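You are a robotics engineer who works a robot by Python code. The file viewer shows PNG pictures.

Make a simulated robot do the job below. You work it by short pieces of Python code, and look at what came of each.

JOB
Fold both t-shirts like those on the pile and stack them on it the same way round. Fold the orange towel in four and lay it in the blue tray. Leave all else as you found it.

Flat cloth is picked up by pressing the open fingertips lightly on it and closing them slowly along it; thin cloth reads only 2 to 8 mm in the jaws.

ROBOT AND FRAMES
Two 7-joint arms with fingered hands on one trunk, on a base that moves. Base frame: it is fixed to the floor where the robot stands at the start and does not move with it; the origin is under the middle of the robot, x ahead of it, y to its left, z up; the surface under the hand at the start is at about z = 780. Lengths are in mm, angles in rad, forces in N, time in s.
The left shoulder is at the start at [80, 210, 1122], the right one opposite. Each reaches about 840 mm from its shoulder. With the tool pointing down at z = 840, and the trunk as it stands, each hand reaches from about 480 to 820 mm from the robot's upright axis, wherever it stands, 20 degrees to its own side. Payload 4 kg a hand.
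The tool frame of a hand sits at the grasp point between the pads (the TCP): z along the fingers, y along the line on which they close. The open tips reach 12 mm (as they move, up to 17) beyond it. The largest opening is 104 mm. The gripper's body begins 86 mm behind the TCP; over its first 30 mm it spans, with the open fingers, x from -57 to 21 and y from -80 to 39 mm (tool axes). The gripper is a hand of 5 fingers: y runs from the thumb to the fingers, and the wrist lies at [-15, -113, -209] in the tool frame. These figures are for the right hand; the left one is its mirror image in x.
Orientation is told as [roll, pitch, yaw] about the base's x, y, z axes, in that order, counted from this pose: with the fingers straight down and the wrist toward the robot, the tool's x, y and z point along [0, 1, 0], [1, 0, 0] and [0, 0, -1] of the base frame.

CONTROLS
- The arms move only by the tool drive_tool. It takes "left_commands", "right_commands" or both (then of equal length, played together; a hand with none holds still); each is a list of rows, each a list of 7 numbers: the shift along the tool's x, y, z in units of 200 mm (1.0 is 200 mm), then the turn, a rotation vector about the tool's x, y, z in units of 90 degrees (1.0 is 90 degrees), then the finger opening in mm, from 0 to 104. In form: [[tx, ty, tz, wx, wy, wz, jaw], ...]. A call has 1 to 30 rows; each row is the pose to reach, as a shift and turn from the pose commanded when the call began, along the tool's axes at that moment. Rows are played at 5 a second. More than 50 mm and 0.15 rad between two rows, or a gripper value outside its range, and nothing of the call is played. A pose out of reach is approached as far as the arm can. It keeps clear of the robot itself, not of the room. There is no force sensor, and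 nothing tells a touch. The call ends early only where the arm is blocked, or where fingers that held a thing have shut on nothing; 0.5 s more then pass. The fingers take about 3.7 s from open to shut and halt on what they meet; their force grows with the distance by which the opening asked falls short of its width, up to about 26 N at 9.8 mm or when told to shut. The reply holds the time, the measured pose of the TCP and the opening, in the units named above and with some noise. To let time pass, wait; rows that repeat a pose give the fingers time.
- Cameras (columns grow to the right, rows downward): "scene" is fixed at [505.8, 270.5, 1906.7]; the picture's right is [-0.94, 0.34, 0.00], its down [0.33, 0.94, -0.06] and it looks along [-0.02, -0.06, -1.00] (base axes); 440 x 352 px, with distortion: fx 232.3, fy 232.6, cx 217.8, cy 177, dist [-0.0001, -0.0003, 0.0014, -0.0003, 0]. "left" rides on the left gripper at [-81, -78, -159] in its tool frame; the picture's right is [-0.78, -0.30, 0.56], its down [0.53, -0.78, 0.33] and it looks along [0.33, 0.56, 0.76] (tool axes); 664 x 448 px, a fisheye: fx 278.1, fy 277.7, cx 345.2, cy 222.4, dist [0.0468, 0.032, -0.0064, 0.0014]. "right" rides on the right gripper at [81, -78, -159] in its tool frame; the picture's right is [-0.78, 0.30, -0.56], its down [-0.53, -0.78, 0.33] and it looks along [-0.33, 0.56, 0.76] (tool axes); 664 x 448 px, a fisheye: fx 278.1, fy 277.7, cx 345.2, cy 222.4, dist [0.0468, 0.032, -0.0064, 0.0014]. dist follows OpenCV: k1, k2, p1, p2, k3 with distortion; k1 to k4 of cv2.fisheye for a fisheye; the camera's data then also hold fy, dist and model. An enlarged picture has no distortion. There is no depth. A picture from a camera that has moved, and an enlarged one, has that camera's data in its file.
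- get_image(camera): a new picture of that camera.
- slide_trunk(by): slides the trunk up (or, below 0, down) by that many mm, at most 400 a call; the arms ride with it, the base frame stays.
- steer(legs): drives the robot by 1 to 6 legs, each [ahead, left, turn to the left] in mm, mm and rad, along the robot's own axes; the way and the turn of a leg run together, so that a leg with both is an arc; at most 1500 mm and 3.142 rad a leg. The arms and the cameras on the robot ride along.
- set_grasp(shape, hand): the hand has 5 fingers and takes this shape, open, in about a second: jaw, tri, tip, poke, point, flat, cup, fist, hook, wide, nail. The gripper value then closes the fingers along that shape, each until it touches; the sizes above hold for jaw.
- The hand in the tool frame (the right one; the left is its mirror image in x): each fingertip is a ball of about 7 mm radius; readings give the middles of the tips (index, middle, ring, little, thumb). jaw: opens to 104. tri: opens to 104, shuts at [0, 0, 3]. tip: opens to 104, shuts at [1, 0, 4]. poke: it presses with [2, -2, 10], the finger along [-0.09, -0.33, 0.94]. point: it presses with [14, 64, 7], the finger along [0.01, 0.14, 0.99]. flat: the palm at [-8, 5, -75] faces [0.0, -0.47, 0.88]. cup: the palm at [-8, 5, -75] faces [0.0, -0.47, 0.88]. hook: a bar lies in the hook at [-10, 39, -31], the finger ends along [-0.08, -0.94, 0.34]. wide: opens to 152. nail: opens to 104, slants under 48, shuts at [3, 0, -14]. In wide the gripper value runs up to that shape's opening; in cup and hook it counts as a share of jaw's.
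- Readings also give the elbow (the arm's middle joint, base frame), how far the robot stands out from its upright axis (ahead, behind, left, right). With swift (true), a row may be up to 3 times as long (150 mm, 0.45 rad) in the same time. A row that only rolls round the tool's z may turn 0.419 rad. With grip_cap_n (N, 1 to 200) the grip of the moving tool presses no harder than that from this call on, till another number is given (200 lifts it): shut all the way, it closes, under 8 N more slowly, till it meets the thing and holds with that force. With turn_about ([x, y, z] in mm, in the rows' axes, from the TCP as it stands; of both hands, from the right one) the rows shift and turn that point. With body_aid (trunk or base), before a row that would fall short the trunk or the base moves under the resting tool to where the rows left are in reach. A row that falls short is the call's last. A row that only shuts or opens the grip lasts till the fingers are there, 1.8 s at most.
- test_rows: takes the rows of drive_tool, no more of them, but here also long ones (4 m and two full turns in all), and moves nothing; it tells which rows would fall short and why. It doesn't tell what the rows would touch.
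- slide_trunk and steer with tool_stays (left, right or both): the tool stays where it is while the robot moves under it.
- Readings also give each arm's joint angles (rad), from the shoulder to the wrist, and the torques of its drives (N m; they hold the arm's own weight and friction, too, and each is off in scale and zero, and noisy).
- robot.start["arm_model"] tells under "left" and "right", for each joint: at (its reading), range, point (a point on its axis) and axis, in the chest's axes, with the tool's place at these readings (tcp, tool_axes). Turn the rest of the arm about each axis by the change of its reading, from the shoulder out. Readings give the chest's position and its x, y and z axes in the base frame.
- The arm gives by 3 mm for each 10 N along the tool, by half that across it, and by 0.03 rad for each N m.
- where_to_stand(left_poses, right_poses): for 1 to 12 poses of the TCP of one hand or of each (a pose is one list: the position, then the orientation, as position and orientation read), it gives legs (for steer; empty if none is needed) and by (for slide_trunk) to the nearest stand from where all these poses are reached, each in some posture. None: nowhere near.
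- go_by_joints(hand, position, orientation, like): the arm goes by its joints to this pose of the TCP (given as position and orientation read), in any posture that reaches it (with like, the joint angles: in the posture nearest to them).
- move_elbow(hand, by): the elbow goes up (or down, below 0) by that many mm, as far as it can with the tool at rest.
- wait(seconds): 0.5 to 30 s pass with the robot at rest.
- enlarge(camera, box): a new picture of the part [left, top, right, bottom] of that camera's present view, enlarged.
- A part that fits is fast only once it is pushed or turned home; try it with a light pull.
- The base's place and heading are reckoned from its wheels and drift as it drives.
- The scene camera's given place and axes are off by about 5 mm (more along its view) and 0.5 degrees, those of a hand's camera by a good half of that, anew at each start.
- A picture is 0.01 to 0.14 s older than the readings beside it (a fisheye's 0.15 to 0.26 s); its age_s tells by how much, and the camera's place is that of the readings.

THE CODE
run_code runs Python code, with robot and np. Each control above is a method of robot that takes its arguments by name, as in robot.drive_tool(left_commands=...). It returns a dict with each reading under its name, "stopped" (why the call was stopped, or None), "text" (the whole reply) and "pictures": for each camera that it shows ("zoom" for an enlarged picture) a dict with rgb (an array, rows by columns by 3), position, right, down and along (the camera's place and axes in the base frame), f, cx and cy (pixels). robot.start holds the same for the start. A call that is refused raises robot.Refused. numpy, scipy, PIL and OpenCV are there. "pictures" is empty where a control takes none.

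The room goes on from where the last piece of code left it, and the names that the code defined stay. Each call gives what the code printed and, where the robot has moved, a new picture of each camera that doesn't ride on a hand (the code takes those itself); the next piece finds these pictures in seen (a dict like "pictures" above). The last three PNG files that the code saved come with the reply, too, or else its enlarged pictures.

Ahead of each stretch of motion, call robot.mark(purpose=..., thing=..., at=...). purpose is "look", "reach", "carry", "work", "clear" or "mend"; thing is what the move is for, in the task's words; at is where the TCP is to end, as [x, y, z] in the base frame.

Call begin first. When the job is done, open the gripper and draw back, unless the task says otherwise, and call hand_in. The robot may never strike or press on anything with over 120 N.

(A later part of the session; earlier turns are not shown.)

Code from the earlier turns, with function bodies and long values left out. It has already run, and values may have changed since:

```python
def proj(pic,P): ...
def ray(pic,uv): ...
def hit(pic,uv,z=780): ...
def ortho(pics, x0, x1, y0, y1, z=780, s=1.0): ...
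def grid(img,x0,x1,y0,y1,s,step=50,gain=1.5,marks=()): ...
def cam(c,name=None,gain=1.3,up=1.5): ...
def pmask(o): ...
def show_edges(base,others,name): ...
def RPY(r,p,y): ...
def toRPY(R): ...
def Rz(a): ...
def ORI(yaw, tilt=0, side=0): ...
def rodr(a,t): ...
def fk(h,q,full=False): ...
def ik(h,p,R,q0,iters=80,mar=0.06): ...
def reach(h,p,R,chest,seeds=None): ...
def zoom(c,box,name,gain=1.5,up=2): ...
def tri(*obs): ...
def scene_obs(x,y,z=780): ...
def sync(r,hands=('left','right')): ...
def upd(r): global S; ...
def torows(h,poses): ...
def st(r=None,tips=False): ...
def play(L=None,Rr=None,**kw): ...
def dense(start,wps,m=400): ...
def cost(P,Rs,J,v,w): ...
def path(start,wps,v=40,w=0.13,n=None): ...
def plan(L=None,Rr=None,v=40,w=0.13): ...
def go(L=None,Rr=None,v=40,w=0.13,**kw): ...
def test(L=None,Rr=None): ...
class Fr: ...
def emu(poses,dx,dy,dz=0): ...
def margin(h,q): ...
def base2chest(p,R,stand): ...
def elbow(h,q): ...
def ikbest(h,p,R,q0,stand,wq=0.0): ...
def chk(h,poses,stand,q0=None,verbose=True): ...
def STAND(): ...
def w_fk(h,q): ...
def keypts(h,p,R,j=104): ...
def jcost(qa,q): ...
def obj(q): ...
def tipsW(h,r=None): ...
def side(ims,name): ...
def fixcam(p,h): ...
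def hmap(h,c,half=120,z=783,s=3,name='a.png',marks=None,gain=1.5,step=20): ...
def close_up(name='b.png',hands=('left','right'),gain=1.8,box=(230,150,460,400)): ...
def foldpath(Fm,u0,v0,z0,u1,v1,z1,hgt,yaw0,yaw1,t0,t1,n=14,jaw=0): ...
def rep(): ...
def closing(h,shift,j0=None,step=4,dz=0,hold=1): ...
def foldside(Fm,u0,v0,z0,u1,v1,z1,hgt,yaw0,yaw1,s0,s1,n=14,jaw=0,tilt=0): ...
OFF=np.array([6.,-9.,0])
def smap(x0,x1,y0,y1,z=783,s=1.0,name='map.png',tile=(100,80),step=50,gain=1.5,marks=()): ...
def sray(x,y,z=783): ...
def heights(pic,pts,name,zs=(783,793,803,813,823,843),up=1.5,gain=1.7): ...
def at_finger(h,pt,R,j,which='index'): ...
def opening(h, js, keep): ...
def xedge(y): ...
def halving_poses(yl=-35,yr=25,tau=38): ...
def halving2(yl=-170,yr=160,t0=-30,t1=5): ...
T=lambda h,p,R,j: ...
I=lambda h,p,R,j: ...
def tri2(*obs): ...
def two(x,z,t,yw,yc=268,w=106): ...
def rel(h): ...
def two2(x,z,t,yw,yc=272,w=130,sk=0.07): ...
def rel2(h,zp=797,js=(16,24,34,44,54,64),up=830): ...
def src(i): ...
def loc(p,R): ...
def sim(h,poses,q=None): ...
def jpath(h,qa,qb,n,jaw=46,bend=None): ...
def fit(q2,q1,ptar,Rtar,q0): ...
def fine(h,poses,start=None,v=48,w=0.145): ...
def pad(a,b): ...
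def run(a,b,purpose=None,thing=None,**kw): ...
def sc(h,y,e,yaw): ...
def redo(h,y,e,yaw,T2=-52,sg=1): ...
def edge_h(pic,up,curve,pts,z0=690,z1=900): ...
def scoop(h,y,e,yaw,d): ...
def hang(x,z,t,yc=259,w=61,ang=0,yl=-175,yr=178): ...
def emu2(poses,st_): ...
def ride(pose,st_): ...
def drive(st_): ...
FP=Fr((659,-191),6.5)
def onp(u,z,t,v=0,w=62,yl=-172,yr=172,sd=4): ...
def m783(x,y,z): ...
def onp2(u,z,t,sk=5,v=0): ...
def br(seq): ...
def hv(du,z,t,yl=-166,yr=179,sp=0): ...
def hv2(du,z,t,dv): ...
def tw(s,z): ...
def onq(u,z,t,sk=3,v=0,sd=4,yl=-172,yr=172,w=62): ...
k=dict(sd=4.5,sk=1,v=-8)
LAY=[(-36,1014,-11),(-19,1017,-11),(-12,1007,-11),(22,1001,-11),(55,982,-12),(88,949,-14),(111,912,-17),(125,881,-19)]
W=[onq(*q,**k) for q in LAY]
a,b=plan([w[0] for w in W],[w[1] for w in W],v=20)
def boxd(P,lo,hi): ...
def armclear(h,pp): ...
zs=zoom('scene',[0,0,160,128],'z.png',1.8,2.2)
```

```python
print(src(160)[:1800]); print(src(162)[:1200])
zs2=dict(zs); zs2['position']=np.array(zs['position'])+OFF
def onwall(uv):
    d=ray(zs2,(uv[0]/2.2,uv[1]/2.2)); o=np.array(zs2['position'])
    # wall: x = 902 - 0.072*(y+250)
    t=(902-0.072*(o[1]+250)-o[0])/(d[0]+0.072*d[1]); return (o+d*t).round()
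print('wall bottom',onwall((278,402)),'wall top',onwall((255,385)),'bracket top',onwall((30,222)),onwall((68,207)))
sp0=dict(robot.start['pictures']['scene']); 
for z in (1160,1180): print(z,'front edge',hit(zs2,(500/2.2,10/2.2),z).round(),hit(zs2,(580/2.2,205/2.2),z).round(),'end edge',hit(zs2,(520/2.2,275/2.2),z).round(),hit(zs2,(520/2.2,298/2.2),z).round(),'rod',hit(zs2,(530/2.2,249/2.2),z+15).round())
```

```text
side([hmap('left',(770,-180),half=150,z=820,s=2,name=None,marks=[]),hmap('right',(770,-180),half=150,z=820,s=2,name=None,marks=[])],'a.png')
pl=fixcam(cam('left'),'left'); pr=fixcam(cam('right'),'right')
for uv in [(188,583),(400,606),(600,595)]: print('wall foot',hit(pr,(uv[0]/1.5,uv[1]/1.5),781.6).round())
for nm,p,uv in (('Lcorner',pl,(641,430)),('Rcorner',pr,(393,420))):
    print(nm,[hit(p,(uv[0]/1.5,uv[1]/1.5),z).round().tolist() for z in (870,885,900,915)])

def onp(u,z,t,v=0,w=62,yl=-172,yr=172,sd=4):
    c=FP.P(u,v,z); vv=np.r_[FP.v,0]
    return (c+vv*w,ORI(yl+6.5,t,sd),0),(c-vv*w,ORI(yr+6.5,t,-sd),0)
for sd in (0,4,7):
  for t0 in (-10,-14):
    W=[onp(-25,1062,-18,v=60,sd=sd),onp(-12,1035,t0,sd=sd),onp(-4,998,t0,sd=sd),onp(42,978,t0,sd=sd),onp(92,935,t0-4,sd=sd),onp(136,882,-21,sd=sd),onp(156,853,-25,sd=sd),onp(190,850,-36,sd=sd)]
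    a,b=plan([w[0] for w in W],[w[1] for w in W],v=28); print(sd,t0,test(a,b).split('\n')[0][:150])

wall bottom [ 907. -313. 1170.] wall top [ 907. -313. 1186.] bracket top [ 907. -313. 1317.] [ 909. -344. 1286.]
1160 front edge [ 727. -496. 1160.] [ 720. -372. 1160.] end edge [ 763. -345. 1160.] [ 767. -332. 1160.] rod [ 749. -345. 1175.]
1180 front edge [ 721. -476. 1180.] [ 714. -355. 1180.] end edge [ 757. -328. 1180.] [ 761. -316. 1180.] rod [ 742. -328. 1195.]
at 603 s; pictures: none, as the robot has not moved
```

```python
def segd(P,A,B):
    A=np.array(A,float);B=np.array(B,float); t=np.clip((P-A)@(B-A)/((B-A)@(B-A)),0,1); return np.linalg.norm(P-A-t*(B-A))
def shelfd(P):
    ye=-327+(np.clip(P[0],710,907)-710)*14/197
    return min(boxd(P,[710,-900,1168],[1000,ye,1188]),segd(P,[715,-332,1190],[907,-335,1295])-3)
def clear(h,pp,verbose=False):
    m=[1e9,1e9,1e9]; okk=True
    for (q,ok),p in zip(sim(h,pp),pp):
        P=w_fk(h,q)[2]; el,wr=P[3],P[5]; okk&=ok
        d=min(shelfd(el+(wr-el)*s) for s in np.linspace(0,1,25)); kp=keypts(h,*p[:2],20); dc=shelfd(kp[9])
        wl=min(902-0.072*(X[1]+250)-X[0] for X in (wr,kp[9]+[-25,0,0]))
        m=[min(m[0],d),min(m[1],dc),min(m[2],wl)]
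        if verbose: print(h[0],ok,p[0].round(),'elb',el.round(),'wr',wr.round(),'shelf',round(d),'cam',kp[9].round(),round(dc),'wall',round(wl))
    return okk,np.round(m)
UZ=[(-38,1014),(-22,1017),(-15,1007),(20,1001),(55,982),(88,949),(111,912),(125,881)]
for ts in ([-16,-20,-22,-30,-36,-38,-34,-28],[-16,-20,-24,-34,-42,-44,-40,-32],[-14,-16,-18,-26,-32,-34,-30,-24]):
  for sd,yr_ in ((4.5,172),(0,172),(0,180),(2,176)):
    W=[onq(u,z,t,sd=sd,sk=1,v=-8,yr=yr_) for (u,z),t in zip(UZ,ts)]
    W=[(onq(u,z,t,sd=4.5+(4.5-sd),sk=1,v=-8)[0],w[1]) for ((u,z),t),w in zip(zip(UZ,ts),W)]
    a,b=plan([w[0] for w in W],[w[1] for w in W],v=20); print(ts[4],sd,yr_,len(a),clear('right',b),test(a,b).split('\n')[0][:110])
```

```text
-36 4.5 172 13 (True, array([ 42.,  25., 110.])) every row is in reach
-36 0 172 13 (True, array([ 50.,  24., 108.])) every row is in reach
-36 0 180 13 (True, array([ 50.,  16., 110.])) every row is in reach
-36 2 176 13 (True, array([ 46.,  20., 110.])) every row is in reach
-42 4.5 172 13 (True, array([ 50.,  40., 127.])) every row is in reach
-42 0 172 13 (True, array([ 55.,  41., 125.])) every row is in reach
-42 0 180 13 (True, array([ 56.,  31., 127.])) every row is in reach
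-42 2 176 13 (True, array([ 53.,  35., 126.])) every row is in reach
-32 4.5 172 13 (True, array([38., 14., 93.])) every row is in reach
-32 0 172 13 (True, array([45., 14., 92.])) every row is in reach
-32 0 180 13 (True, array([46.,  4., 94.])) every row is in reach
-32 2 176 13 (True, array([42.,  8., 93.])) every row is in reach
at 603 s; pictures: scene
```

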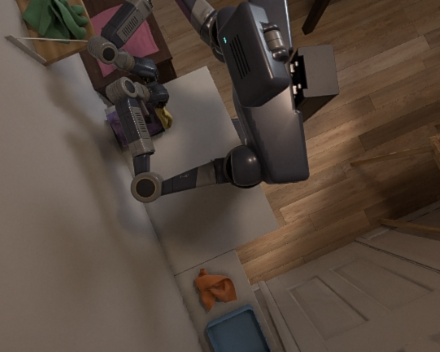

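```python
UZ=[(-38,1014),(-22,1017),(-16,1007),(16,998),(48,978),(78,946),(98,912),(110,881)]
def lay(ts,leans,yr_=170,UZ=UZ,v=-8):
    W=[]
    for (u,z),t,ln in zip(UZ,ts,leans):
        W.append((onq(u,z,t,sd=4.5+ln,sk=1,v=v)[0],onq(u,z,t,sd=4.5-ln,sk=1,v=v,yr=yr_)[1]))
    return plan([w[0] for w in W],[w[1] for w in W],v=20)
for ts in ([-13,-14,-16,-24,-30,-30,-26,-20],[-13,-14,-17,-28,-34,-34,-28,-20],[-12,-12,-14,-20,-24,-24,-22,-18]):
  for L_ in (6,10,14):
    for yr_ in (172,164):
        a,b=lay(ts,[L_*f for f in (0.2,0.35,0.5,0.85,1,1,1,0.8)],yr_); print(ts[4],L_,yr_,len(a),clear('right',b),test(a,b).split('\n')[0][:110])
```

```text
-30 6 172 12 (True, array([46., 16., 90.])) every row is in reach
-30 6 164 13 (True, array([43., 23., 89.])) every row is in reach
-30 10 172 12 (True, array([53., 16., 88.])) every row is in reach
-30 10 164 13 (True, array([50., 24., 86.])) every row is in reach
-30 14 172 12 (True, array([59., 24., 87.])) every row is in reach
-30 14 164 13 (True, array([56., 30., 82.])) every row is in reach
-34 6 172 12 (True, array([47., 27., 90.])) every row is in reach
-34 6 164 13 (True, array([45., 34., 89.])) every row is in reach
-34 10 172 13 (True, array([53., 26., 89.])) every row is in reach
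-34 10 164 13 (True, array([50., 34., 86.])) every row is in reach
-34 14 172 13 (True, array([59., 32., 87.])) every row is in reach
-34 14 164 13 (True, array([56., 38., 82.])) every row is in reach
-24 6 172 12 (True, array([44.,  3., 82.])) every row is in reach
-24 6 164 13 (True, array([41., 10., 81.])) every row is in reach
-24 10 172 12 (True, array([50.,  5., 80.])) every row is in reach
-24 10 164 13 (True, array([47., 10., 78.])) every row is in reach
-24 14 172 12 (True, array([58., 14., 79.])) every row is in reach
-24 14 164 13 (True, array([54., 17., 74.])) every row is in reach
at 603 s; pictures: scene
```

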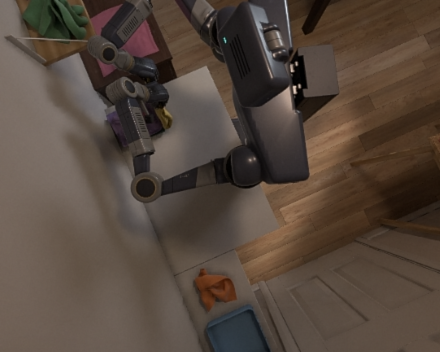

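```python
UZ2=[(-44,1012),(-38,1010),(-36,992),(-4,982),(30,964),(62,938),(86,908),(100,881)]
for ts in ([-18,-27,-28,-36,-42,-42,-36,-28],[-18,-26,-27,-34,-38,-38,-32,-24]):
  for L_ in (0,4,8):
    for yr_ in (172,166):
        a,b=lay(ts,[L_*f for f in (0,0.2,0.3,0.6,1,1,1,0.8)],yr_,UZ2); print(ts[4],L_,yr_,len(a),clear('right',b),test(a,b).split('\n')[0][:110])
```

```text
-42 0 172 13 (True, array([ 51.,  58., 135.])) every row is in reach
-42 0 166 13 (True, array([ 50.,  64., 135.])) every row is in reach
-42 4 172 13 (True, array([ 54.,  58., 134.])) every row is in reach
-42 4 166 13 (True, array([ 53.,  64., 133.])) every row is in reach
-42 8 172 13 (True, array([ 59.,  58., 132.])) every row is in reach
-42 8 166 13 (True, array([ 57.,  64., 130.])) every row is in reach
-38 0 172 13 (True, array([ 46.,  58., 119.])) every row is in reach
-38 0 166 13 (True, array([ 45.,  64., 119.])) every row is in reach
-38 4 172 13 (True, array([ 50.,  57., 117.])) every row is in reach
-38 4 166 13 (True, array([ 48.,  62., 117.])) every row is in reach
-38 8 172 13 (True, array([ 54.,  56., 116.])) every row is in reach
-38 8 166 13 (True, array([ 52.,  60., 114.])) every row is in reach
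at 603 s; pictures: scene
```

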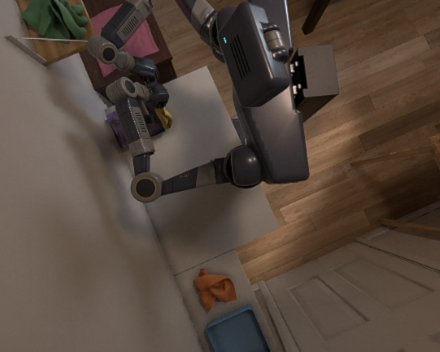

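```python
TS=[-18,-27,-28,-36,-42,-42,-38,-32]; LS=[0,1.5,2.5,5,8,8,8,7]
a,b=lay(TS,LS,172,UZ2); print(clear('right',b,True))
a,b=lay(TS[:2],LS[:2],172,UZ2[:2])
if run(a,b,'carry','folded yellow t-shirt'):
    st(); side([hmap('left',(660,-130),half=80,z=848,s=3.5,name=None),hmap('right',(670,-250),half=80,z=848,s=3.5,name=None)],'a.png'); o,_=smap(560,800,-330,-10,z=848,s=2.5,step=20,tile=(64,56)); cam('left','l.png',1.8)
```

```text
r True [ 622. -266. 1011.] elb [ 430. -447. 1239.] wr [ 672. -268. 1244.] shelf 90 cam [ 652. -360. 1179.] 58 wall 232
r True [ 625. -265. 1011.] elb [ 413. -454. 1243.] wr [ 646. -264. 1249.] shelf 109 cam [ 633. -356. 1183.] 77 wall 257
r True [ 629. -265. 1000.] elb [ 407. -457. 1239.] wr [ 633. -259. 1239.] shelf 115 cam [ 624. -352. 1174.] 86 wall 270
r True [ 639. -264.  987.] elb [ 409. -458. 1235.] wr [ 628. -252. 1225.] shelf 117 cam [ 622. -347. 1162.] 88 wall 274
r True [ 658. -262.  983.] elb [ 416. -455. 1234.] wr [ 631. -245. 1220.] shelf 118 cam [ 628. -341. 1159.] 83 wall 271
r True [ 675. -260.  976.] elb [ 425. -452. 1231.] wr [ 635. -237. 1210.] shelf 119 cam [ 634. -335. 1151.] 78 wall 266
r True [ 692. -258.  967.] elb [ 435. -448. 1228.] wr [ 640. -230. 1198.] shelf 118 cam [ 641. -329. 1141.] 74 wall 260
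r True [ 707. -256.  956.] elb [ 447. -443. 1221.] wr [ 653. -227. 1186.] shelf 110 cam [ 654. -326. 1130.] 68 wall 247
r True [ 722. -254.  943.] elb [ 459. -438. 1214.] wr [ 668. -225. 1174.] shelf 102 cam [ 669. -324. 1117.] 66 wall 232
r True [ 735. -253.  930.] elb [ 472. -431. 1206.] wr [ 686. -224. 1161.] shelf 91 cam [ 685. -323. 1104.] 68 wall 214
r True [ 747. -251.  915.] elb [ 486. -422. 1197.] wr [ 706. -223. 1148.] shelf 81 cam [ 703. -321. 1091.] 78 wall 194
r True [ 757. -250.  898.] elb [ 500. -412. 1187.] wr [ 728. -223. 1133.] shelf 71 cam [ 723. -322. 1076.] 92 wall 172
r True [ 765. -249.  881.] elb [ 514. -400. 1176.] wr [ 752. -225. 1118.] shelf 65 cam [ 743. -323. 1060.] 108 wall 148
(True, array([ 65.,  58., 148.]))
3 rows
left [ 615.3 -140.4 1011.3] rpy [   6.2   26.9 -165.6] grip 0.0 err [-0.8  1.1  1.3] q [-0.05  1.78 -1.51  1.45  1.89 -1.5  -1.18] elb [ 693.  161. 1230.]
right [ 627.5 -263.1 1010.9] rpy [ -2.8  27.1 178.8] grip 4.2 err [-0.7  1.9  0.9] q [ 0.89  1.74 -1.4   1.79  1.92 -1.81 -2.44] elb [ 410. -458. 1216.]
t 604.2 base [276.0, 43.7, -0.247] chest [280.0, 40.3, 1168.5] stopped None
at 605 s; pictures: scene, a.png, map.png, l.png
```

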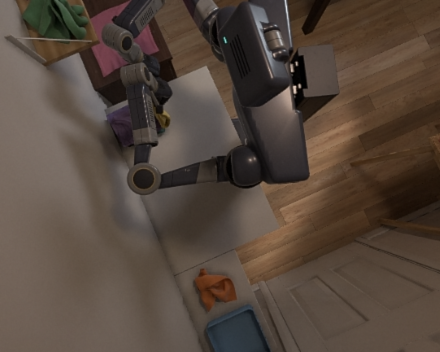

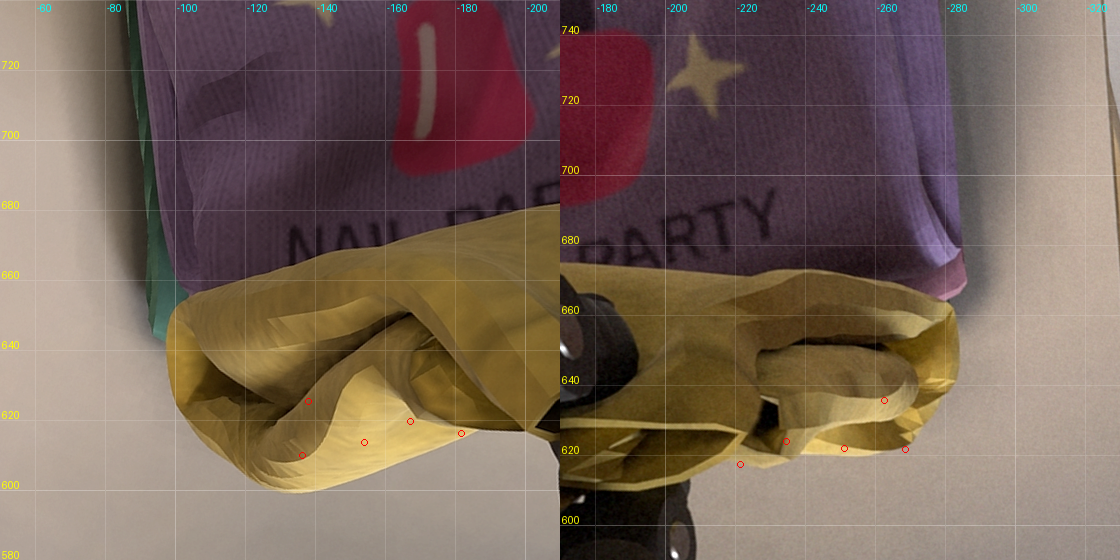

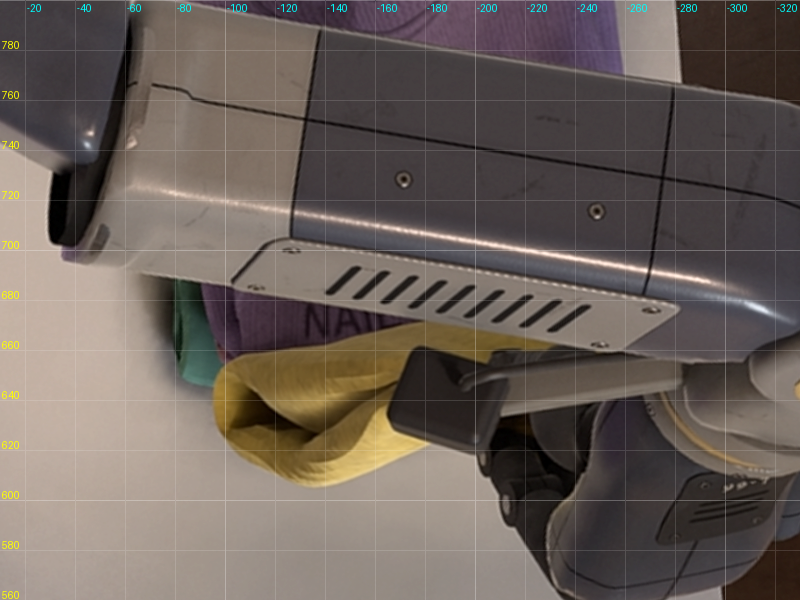

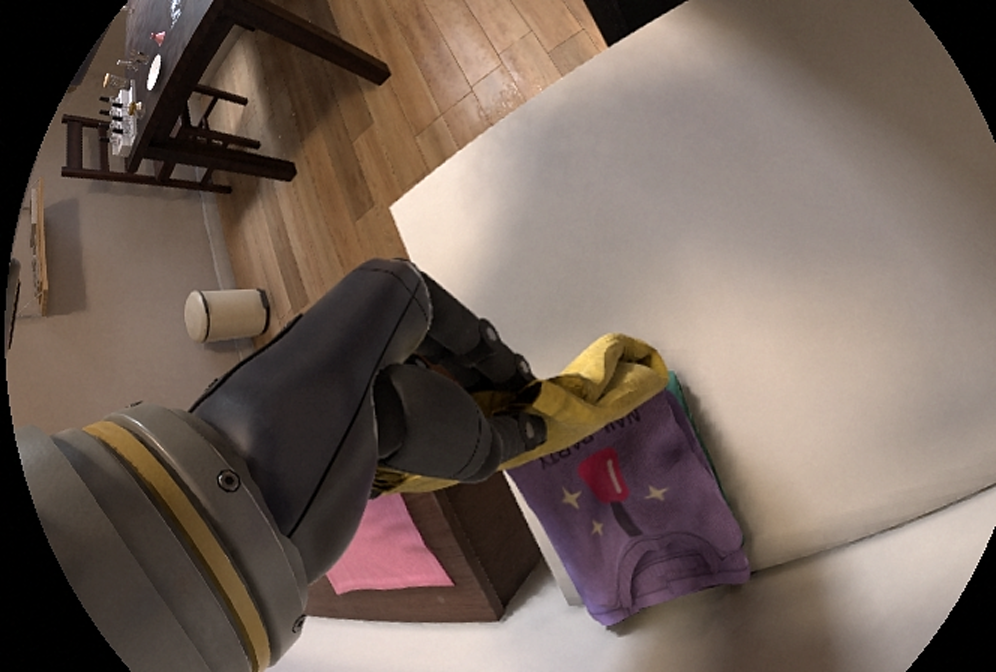

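```python
def lay2(seq,sk=-3,v=-8):
    W=[(onq(u,z,t,sd=4.5+ln,sk=sk,v=v)[0],onq(u,z,t,sd=4.5-ln,sk=sk,v=v)[1]) for u,z,t,ln in seq]
    return plan([w[0] for w in W],[w[1] for w in W],v=18)
S1=[(-32,1020,-29,2),(-19,1020,-31,3),(-14,1007,-33,4),(15,999,-39,6),(46,979,-44,8)]
S2=[(76,947,-44,8),(96,913,-39,8),(106,883,-33,7)]
a,b=lay2(S1+S2); print(clear('right',b),test(a,b).split('\n')[0])
a,b=lay2(S1)
if clear('right',b)[1].min()>48 and run(a,b,'carry','folded yellow t-shirt'):
    st(); o,_=smap(560,800,-330,-10,z=852,s=2.5,step=20,tile=(64,56)); cam('left','l.png',1.8); cam('right','r.png',1.8)
```

```text
(True, array([ 67.,  50., 143.])) every row is in reach
7 rows
left [ 694.7 -130.2  980.2] rpy [  12.7   44.2 -165.6] grip 0.0 err [-0.9  2.3  1.2] q [ 0.    1.8  -1.67  1.53  1.63 -1.37 -1.26] elb [ 694.  177. 1239.]
right [ 714.6 -253.1  980. ] rpy [  3.7  44.1 178.7] grip 3.9 err [-1.   1.9  1. ] q [ 0.76  1.69 -1.52  1.77  1.57 -1.55 -2.31] elb [ 447. -443. 1203.]
t 606.8 base [276.0, 43.7, -0.247] chest [280.3, 40.4, 1168.4] stopped None
at 608 s; pictures: scene, map.png, l.png, r.png
```

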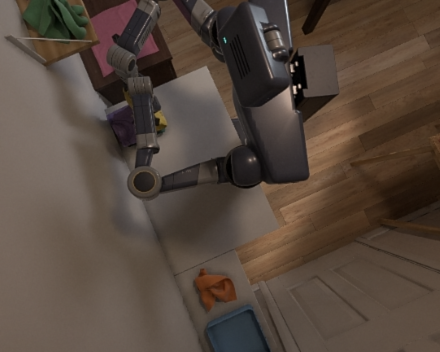

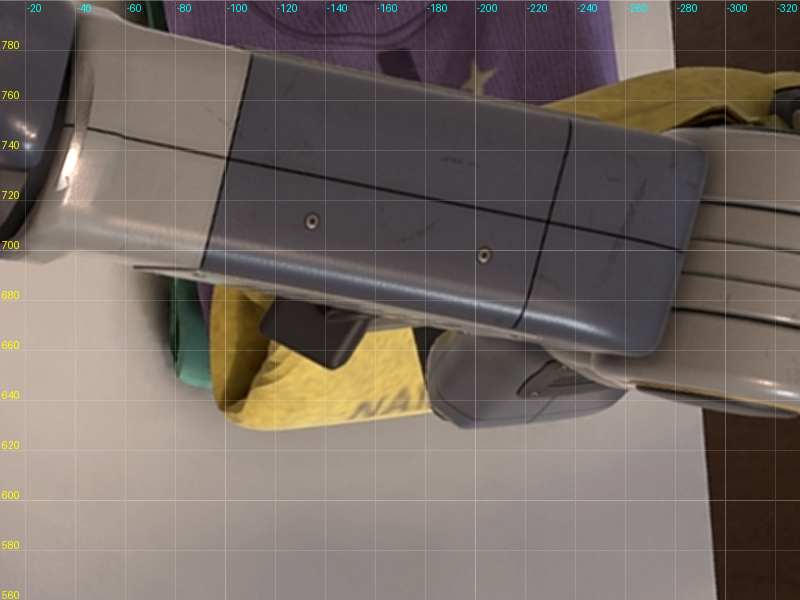

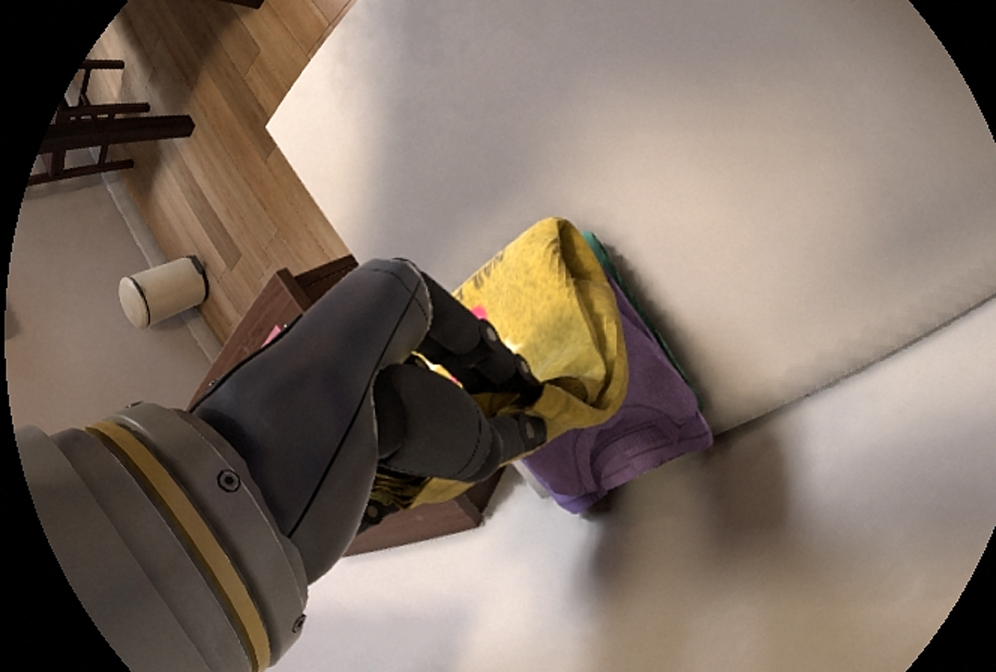

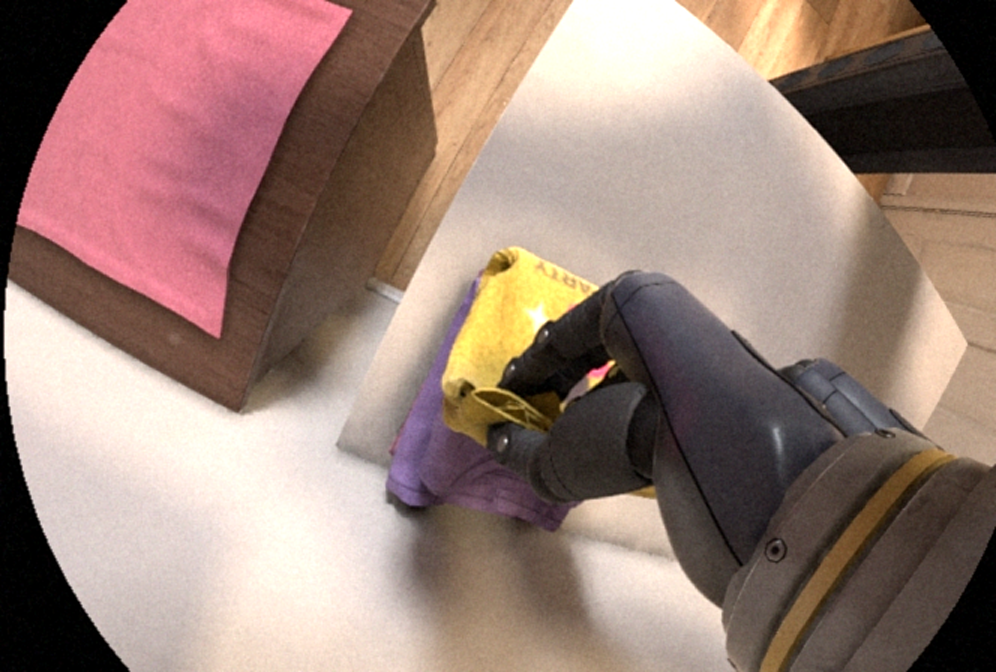

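```python
S2=[(84,952,-44,8),(110,916,-40,8),(123,884,-34,8)]
a,b=lay2(S2); c=clear('right',b); print(c)
if c[1].min()>52 and run(a,b,'carry','folded yellow t-shirt'):
    rep(); o,_=smap(580,900,-330,-10,z=858,s=2.5,step=20,tile=(64,56)); cam('left','l.png',1.8); cam('right','r.png',1.8)
```

```text
(True, array([ 66.,  44., 129.]))
at 608 s; pictures: none, as the robot has not moved
```

```python
S2=[(64,964,-47,8),(86,946,-47,8),(111,914,-41,8),(123,884,-34,8)]
a,b=lay2(S2); c=clear('right',b); print(c)
if c[1].min()>47 and run(a,b,'carry','folded yellow t-shirt'):
    rep(); o,_=smap(580,900,-330,-10,z=858,s=2.5,step=20,tile=(64,56)); cam('left','l.png',1.8); cam('right','r.png',1.8)
```

```text
(True, array([ 66.,  56., 129.]))
7 rows
l z 884.9 err [-0.2  2.2  0.9] g 0.0 tipz [874.8 878.7 889.5 901.  886.6] tq [0.31, 13.46, 4.82, -0.39, -0.06, 0.11, 0.07]
r z 884.6 err [-0.2  2.2  0.6] g 3.9 tipz [876.4 876.2 881.1 889.4 888. ] tq [1.97, 13.92, 4.47, 0.03, -0.19, -0.15, 0.12]
at 613 s; pictures: scene, map.png, l.png, r.png
```

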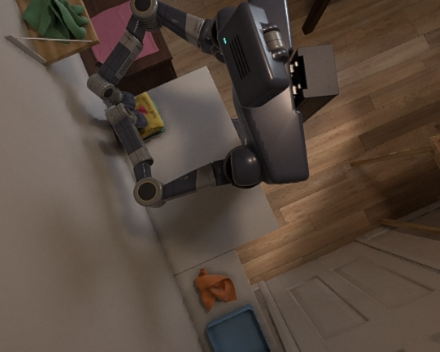

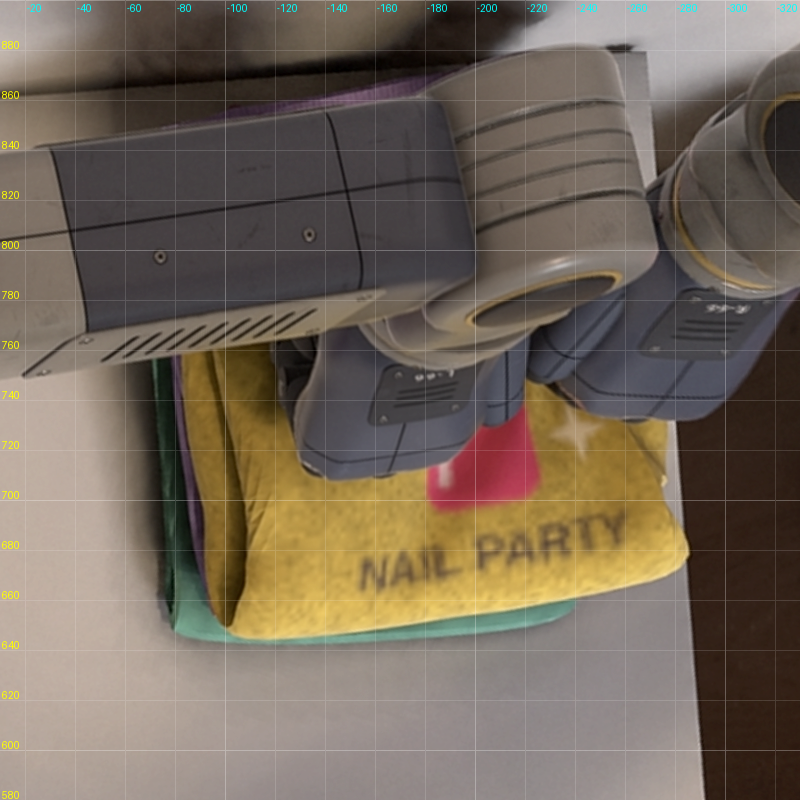

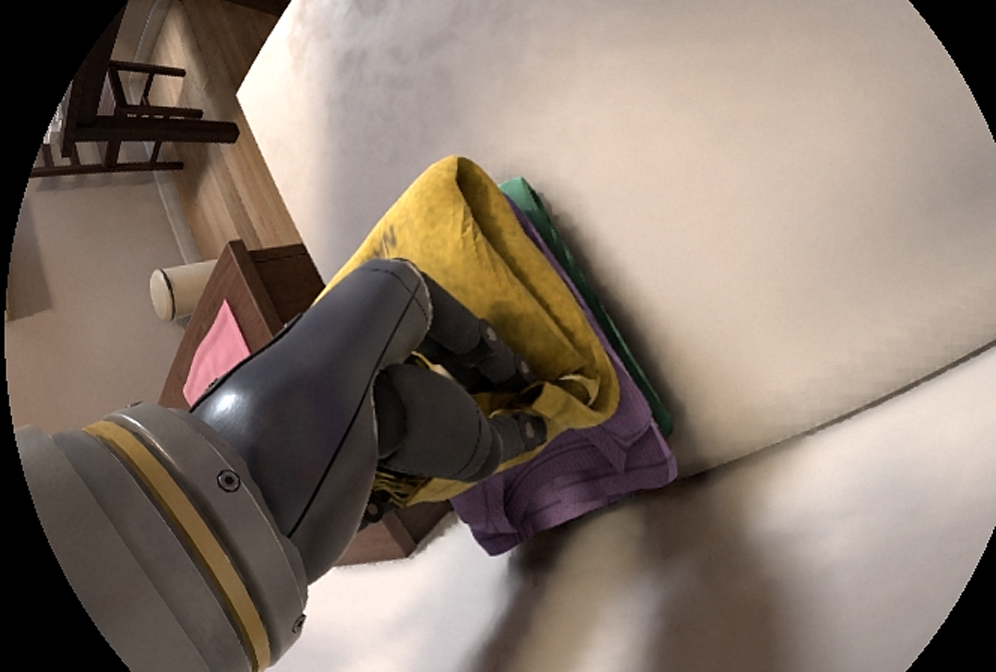

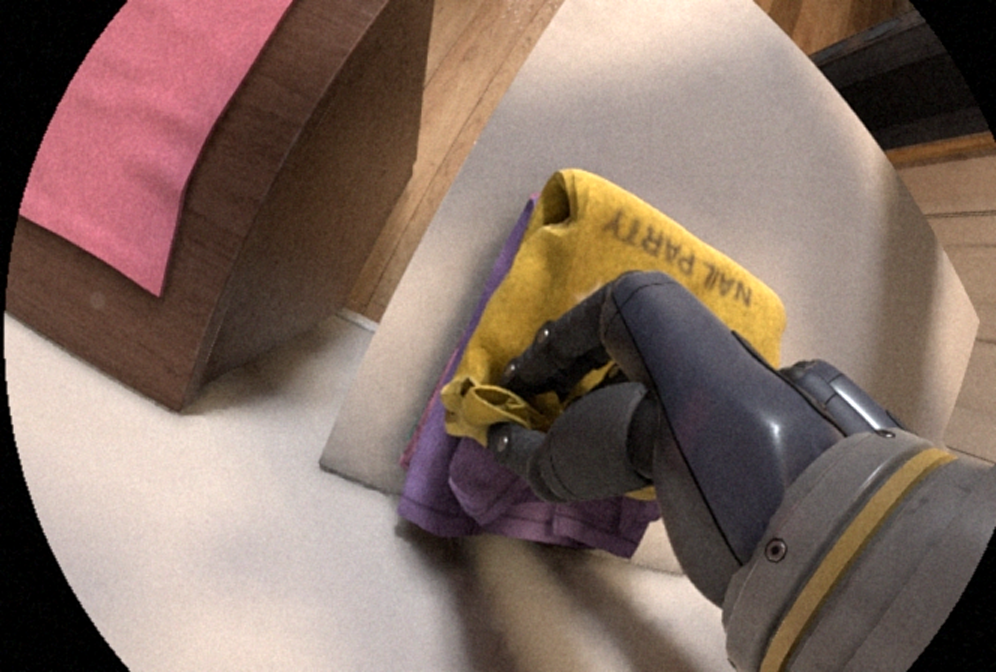

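```python
fl=tipsW('left')[0]; fr=tipsW('right')[0]; print(fl,fr,FP.uv(fl),FP.uv(fr)); Uu=np.r_[FP.u,0]
def br2(seq):
    return ([I('left',np.r_[(fl+Uu*du)[:2],z],ORI(-165.5,t,4.5+ln),j) for du,z,t,j,ln in seq],[I('right',np.r_[(fr+Uu*du)[:2],z],ORI(178.5,t,ln-4.5),j) for du,z,t,j,ln in seq])
s1=[(0,874,-34,14,8),(2,873,-34,24,8),(8,872,-35,32,7),(17,870,-36,36,7),(28,868,-37,36,6),(39,866,-38,34,6),(50,865,-39,32,6)]
s2=[(60,863,-40,28,6),(70,862,-41,25,6),(78,861,-42,22,6)]
a,b=br2(s1+s2); print(test(a,b).split('\n')[0],clear('right',b),keypts('right',*b[-1])[[0,4,8,10]].round(),keypts('left',*a[-1])[[0,4,8,10]].round())
a,b=br2(s1)
if clear('right',b)[1].min()>52 and run(a,b,'clear','folded yellow t-shirt'):
    rep(); cam('left','l.png',1.8); cam('right','r.png',1.8); o,_=smap(580,900,-330,-10,z=858,s=2.5,step=20,tile=(64,56))
```

```text
[ 767.38489196 -117.6149523   874.84897049] [ 786.60534072 -250.1409476   876.35478714] [116.   60.6] [120.1 -73.2]
every row is in reach (True, array([ 58., 102.,  79.])) [[ 864. -241.  861.]
 [ 890. -236.  887.]
 [ 856. -253. 1016.]
 [ 820. -214. 1107.]] [[ 845. -109.  861.]
 [ 871. -108.  888.]
 [ 832.  -74. 1013.]
 [ 797. -102. 1107.]]
7 rows
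l z 885.0 err [-0.5  2.3  1.3] g 33.8 tipz [866.  869.  873.4 884.2 897.6] tq [0.2, 14.4, 4.61, -0.65, -0.12, 0.25, 0.07]
r z 883.7 err [-0.7  1.4  0.9] g 31.5 tipz [867.5 865.8 870.  876.9 896. ] tq [1.38, 15.52, 4.47, 0.58, -0.14, 0.14, 0.17]
at 615 s; pictures: scene, l.png, r.png, map.png
```

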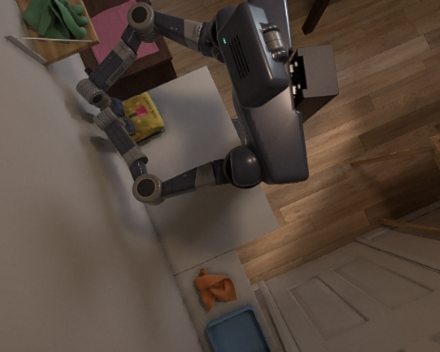

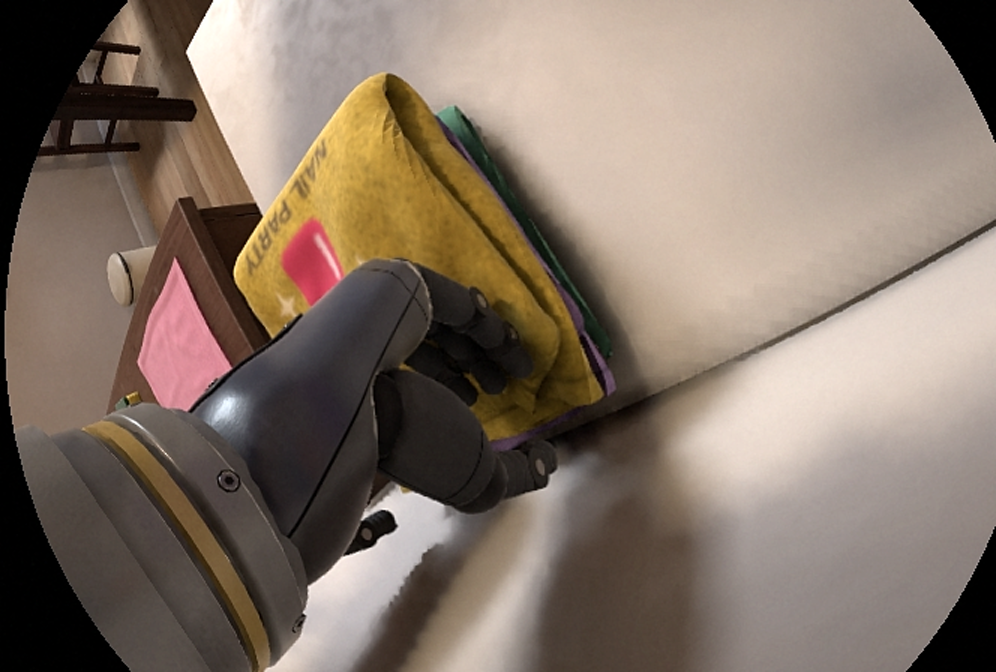

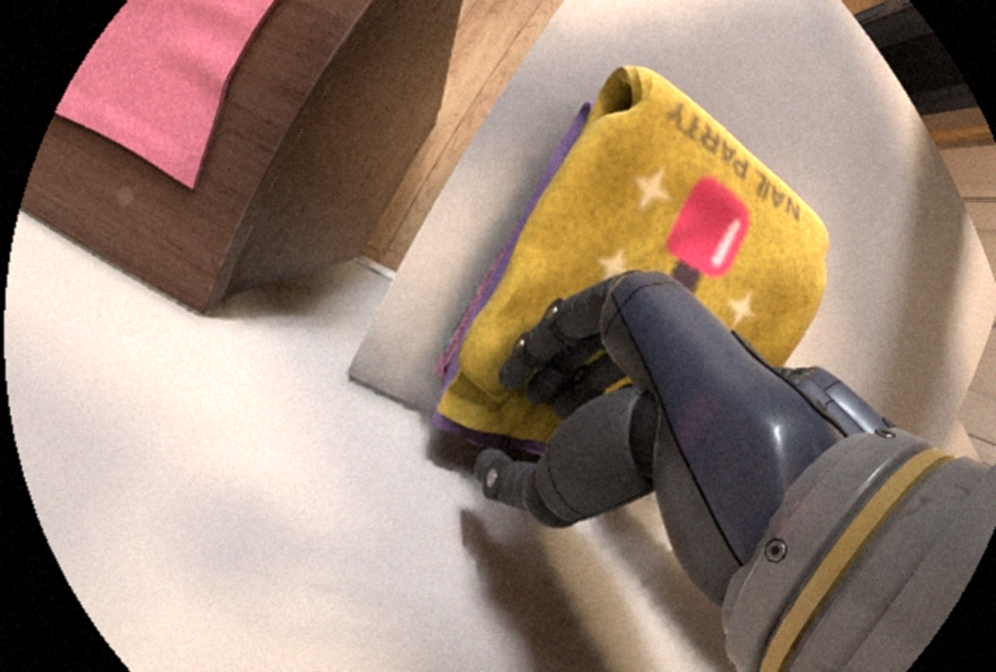

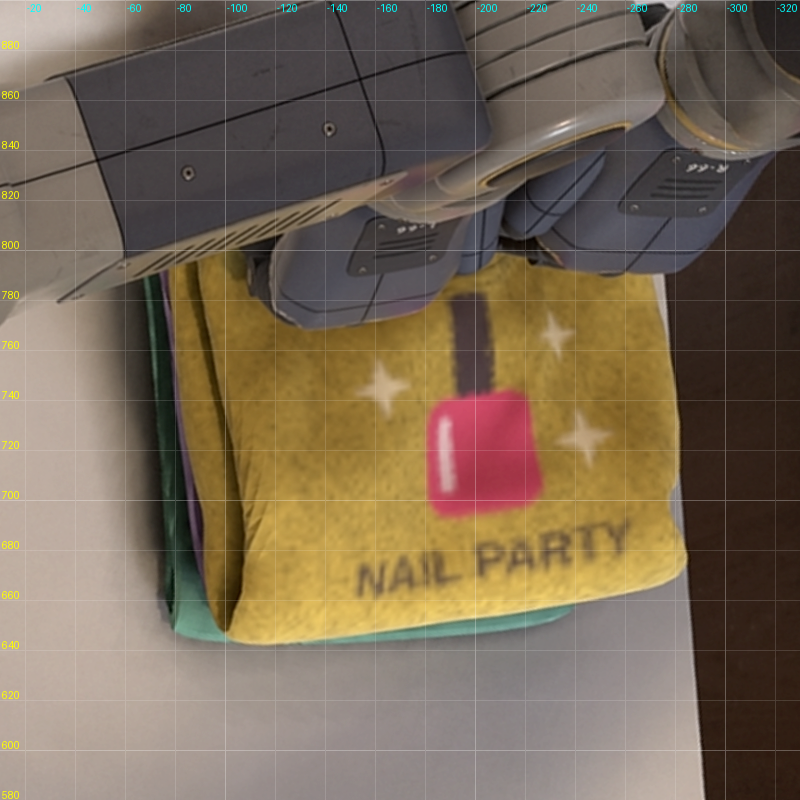

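```python
a,b=br2([(50,878,-40,32,6),(38,898,-42,34,6),(-10,915,-44,36,6)])
a+=path(a[-1],[(np.array([650,-40,945.]),ORI(-140,-25,0),40)],w=0.14); b+=path(b[-1],[(np.array([650,-250,945.]),ORI(165,-38,0),40),(np.array([560,-240,950.]),ORI(145,-22,0),40)],w=0.14,n=len(a)-3)
c=clear('right',fine('right',b)); print(c)
if c[1].min()>52 and run(a,b,'clear','folded yellow t-shirt'):
    st(); pl=fixcam(cam('left','l.png',1.8),'left'); pr=fixcam(cam('right','r.png',1.8),'right'); o,_=smap(600,920,-330,-10,z=862,s=2.8,step=20,tile=(64,56))
```

```text
(True, array([53., 61., 94.]))
11 rows
left [648.5 -37.9 946.3] rpy [   0.    24.9 -140. ] grip 39.8 err [-1.5  2.1  1.3] q [ 0.29  1.7  -1.63  1.67  1.85 -1.35 -0.84] elb [ 702.  259. 1209.]
right [ 559.2 -237.6  951. ] rpy [  0.3  22.2 145.2] grip 39.8 err [-0.8  2.4  1. ] q [ 0.96  1.63 -1.52  2.    1.9  -1.63 -1.72] elb [ 393. -468. 1185.]
t 618.1 base [276.0, 43.7, -0.247] chest [280.1, 40.9, 1168.2] stopped None
at 618 s; pictures: scene, l.png, r.png, map.png
```

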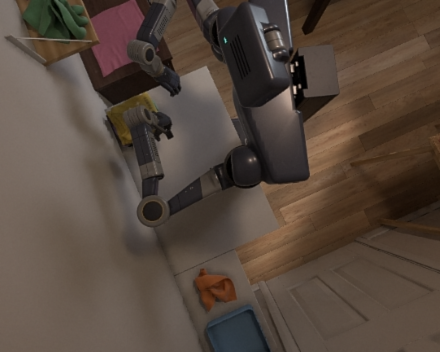

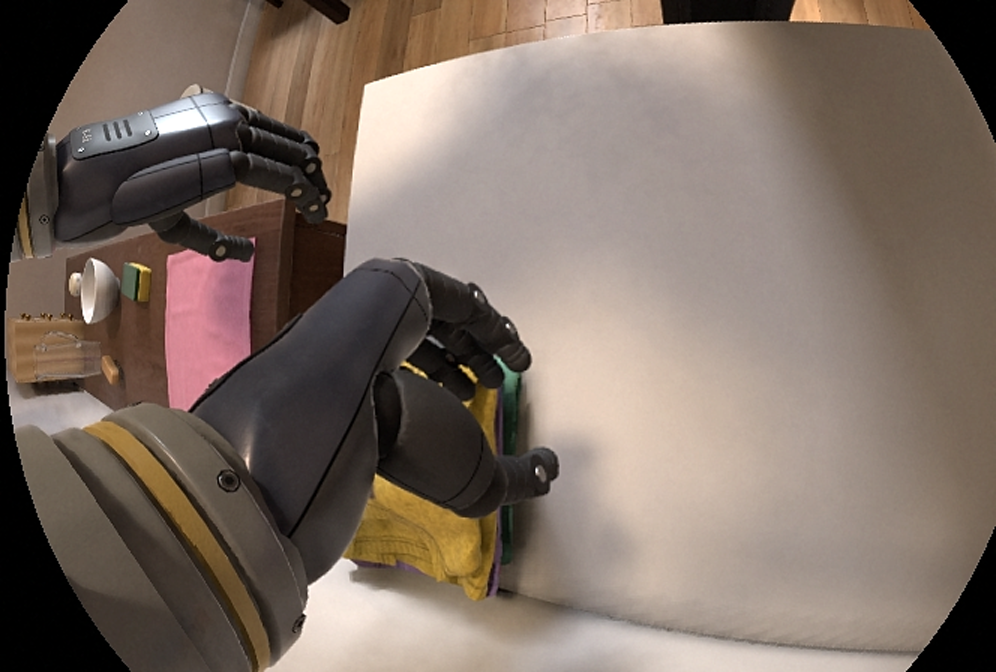

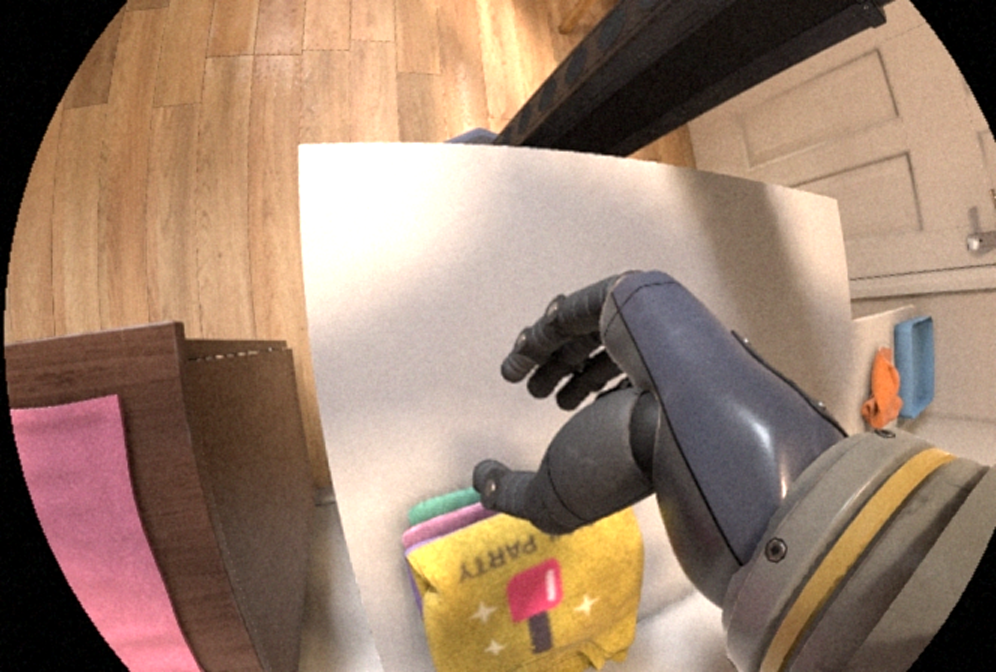

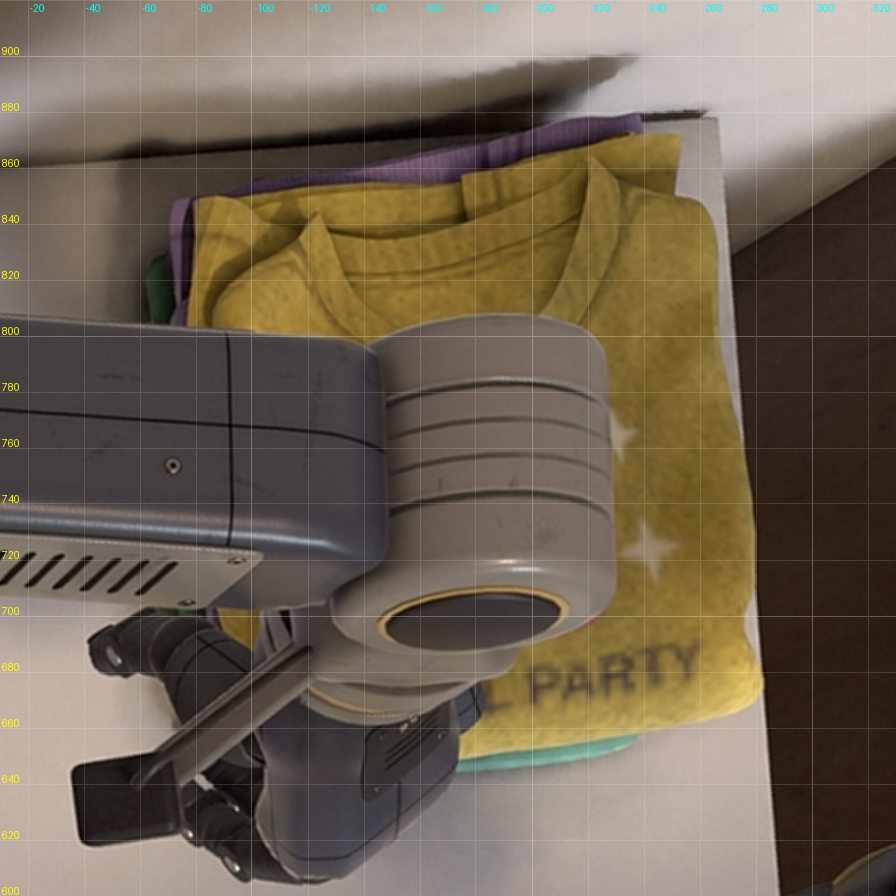

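```python
zr=fixcam(zoom('right',[260,300,440,448],'r.png',1.6,1.4),'right'); print(zr['rgb'].shape)
zs=zoom('scene',[100,85,170,141],'z.png',1.8,2.0)
```

```text
(664, 664, 3)
at 618 s; pictures: r.png, z.png
```

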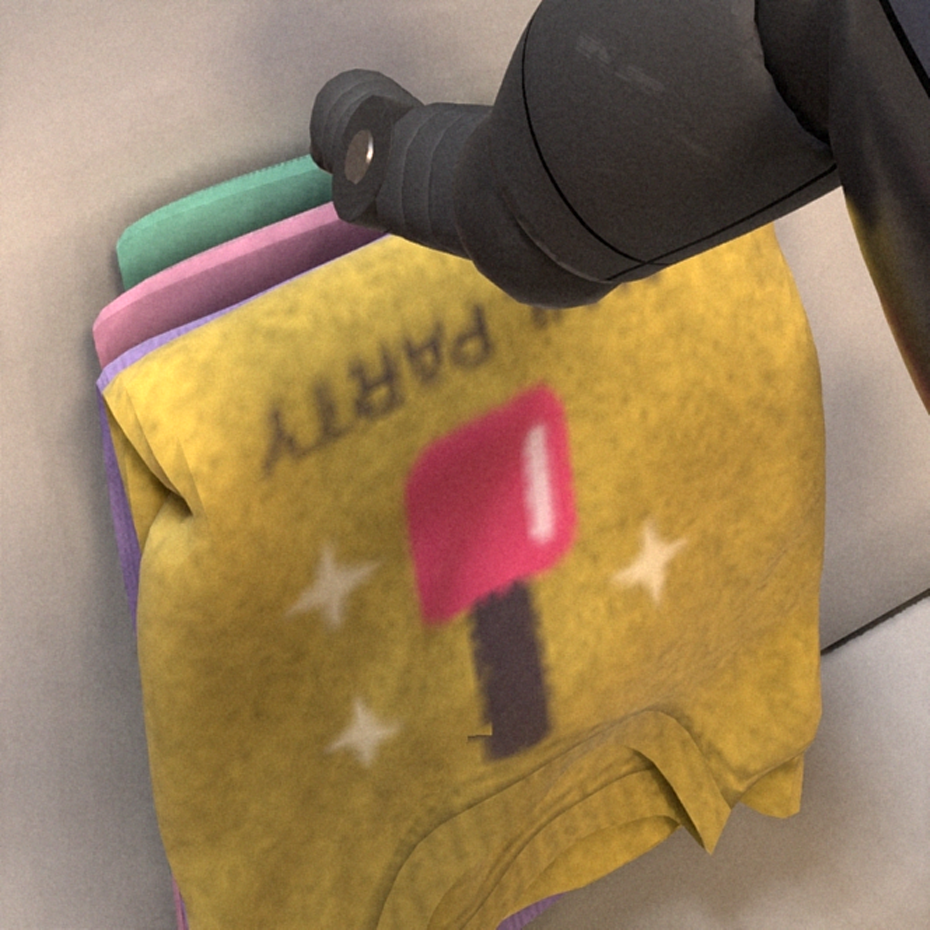

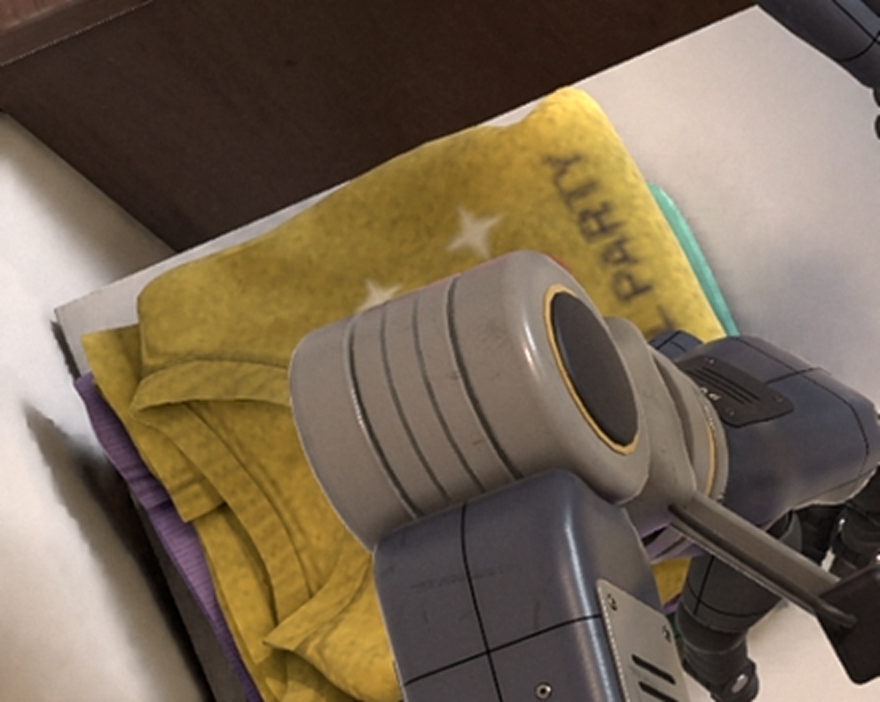

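```python
zs2=dict(zs); zs2['position']=np.array(zs['position'])+OFF
for nm,A,B in (('star R',(333,587),(474,231)),('star2',(364,735),(378,296)),('Y',(280,440),(560,168)),('P',(478,340),(630,285)),('peak L',(712,852),(265,642))):
    print(nm,tri2((zr,A,1.4),(zs2,B,2.0)))
smap(480,900,500,1100,z=790,s=1.8,step=50,name='map.png',gain=1.7)
```

```text
star R (array([ 720.1, -235.3,  874.4]), [1.0, 1.0])
star2 (array([ 762.4, -227.4,  868.1]), [0.6, 0.6])
Y (array([ 682.7, -246.4,  875.1]), [1.4, 1.4])
P (array([ 672.4, -196.4,  876.5]), [1.3, 1.3])
peak L (array([ 844.2, -123.3,  859.2]), [0.0, 0.0])
at 618 s; pictures: map.png
```

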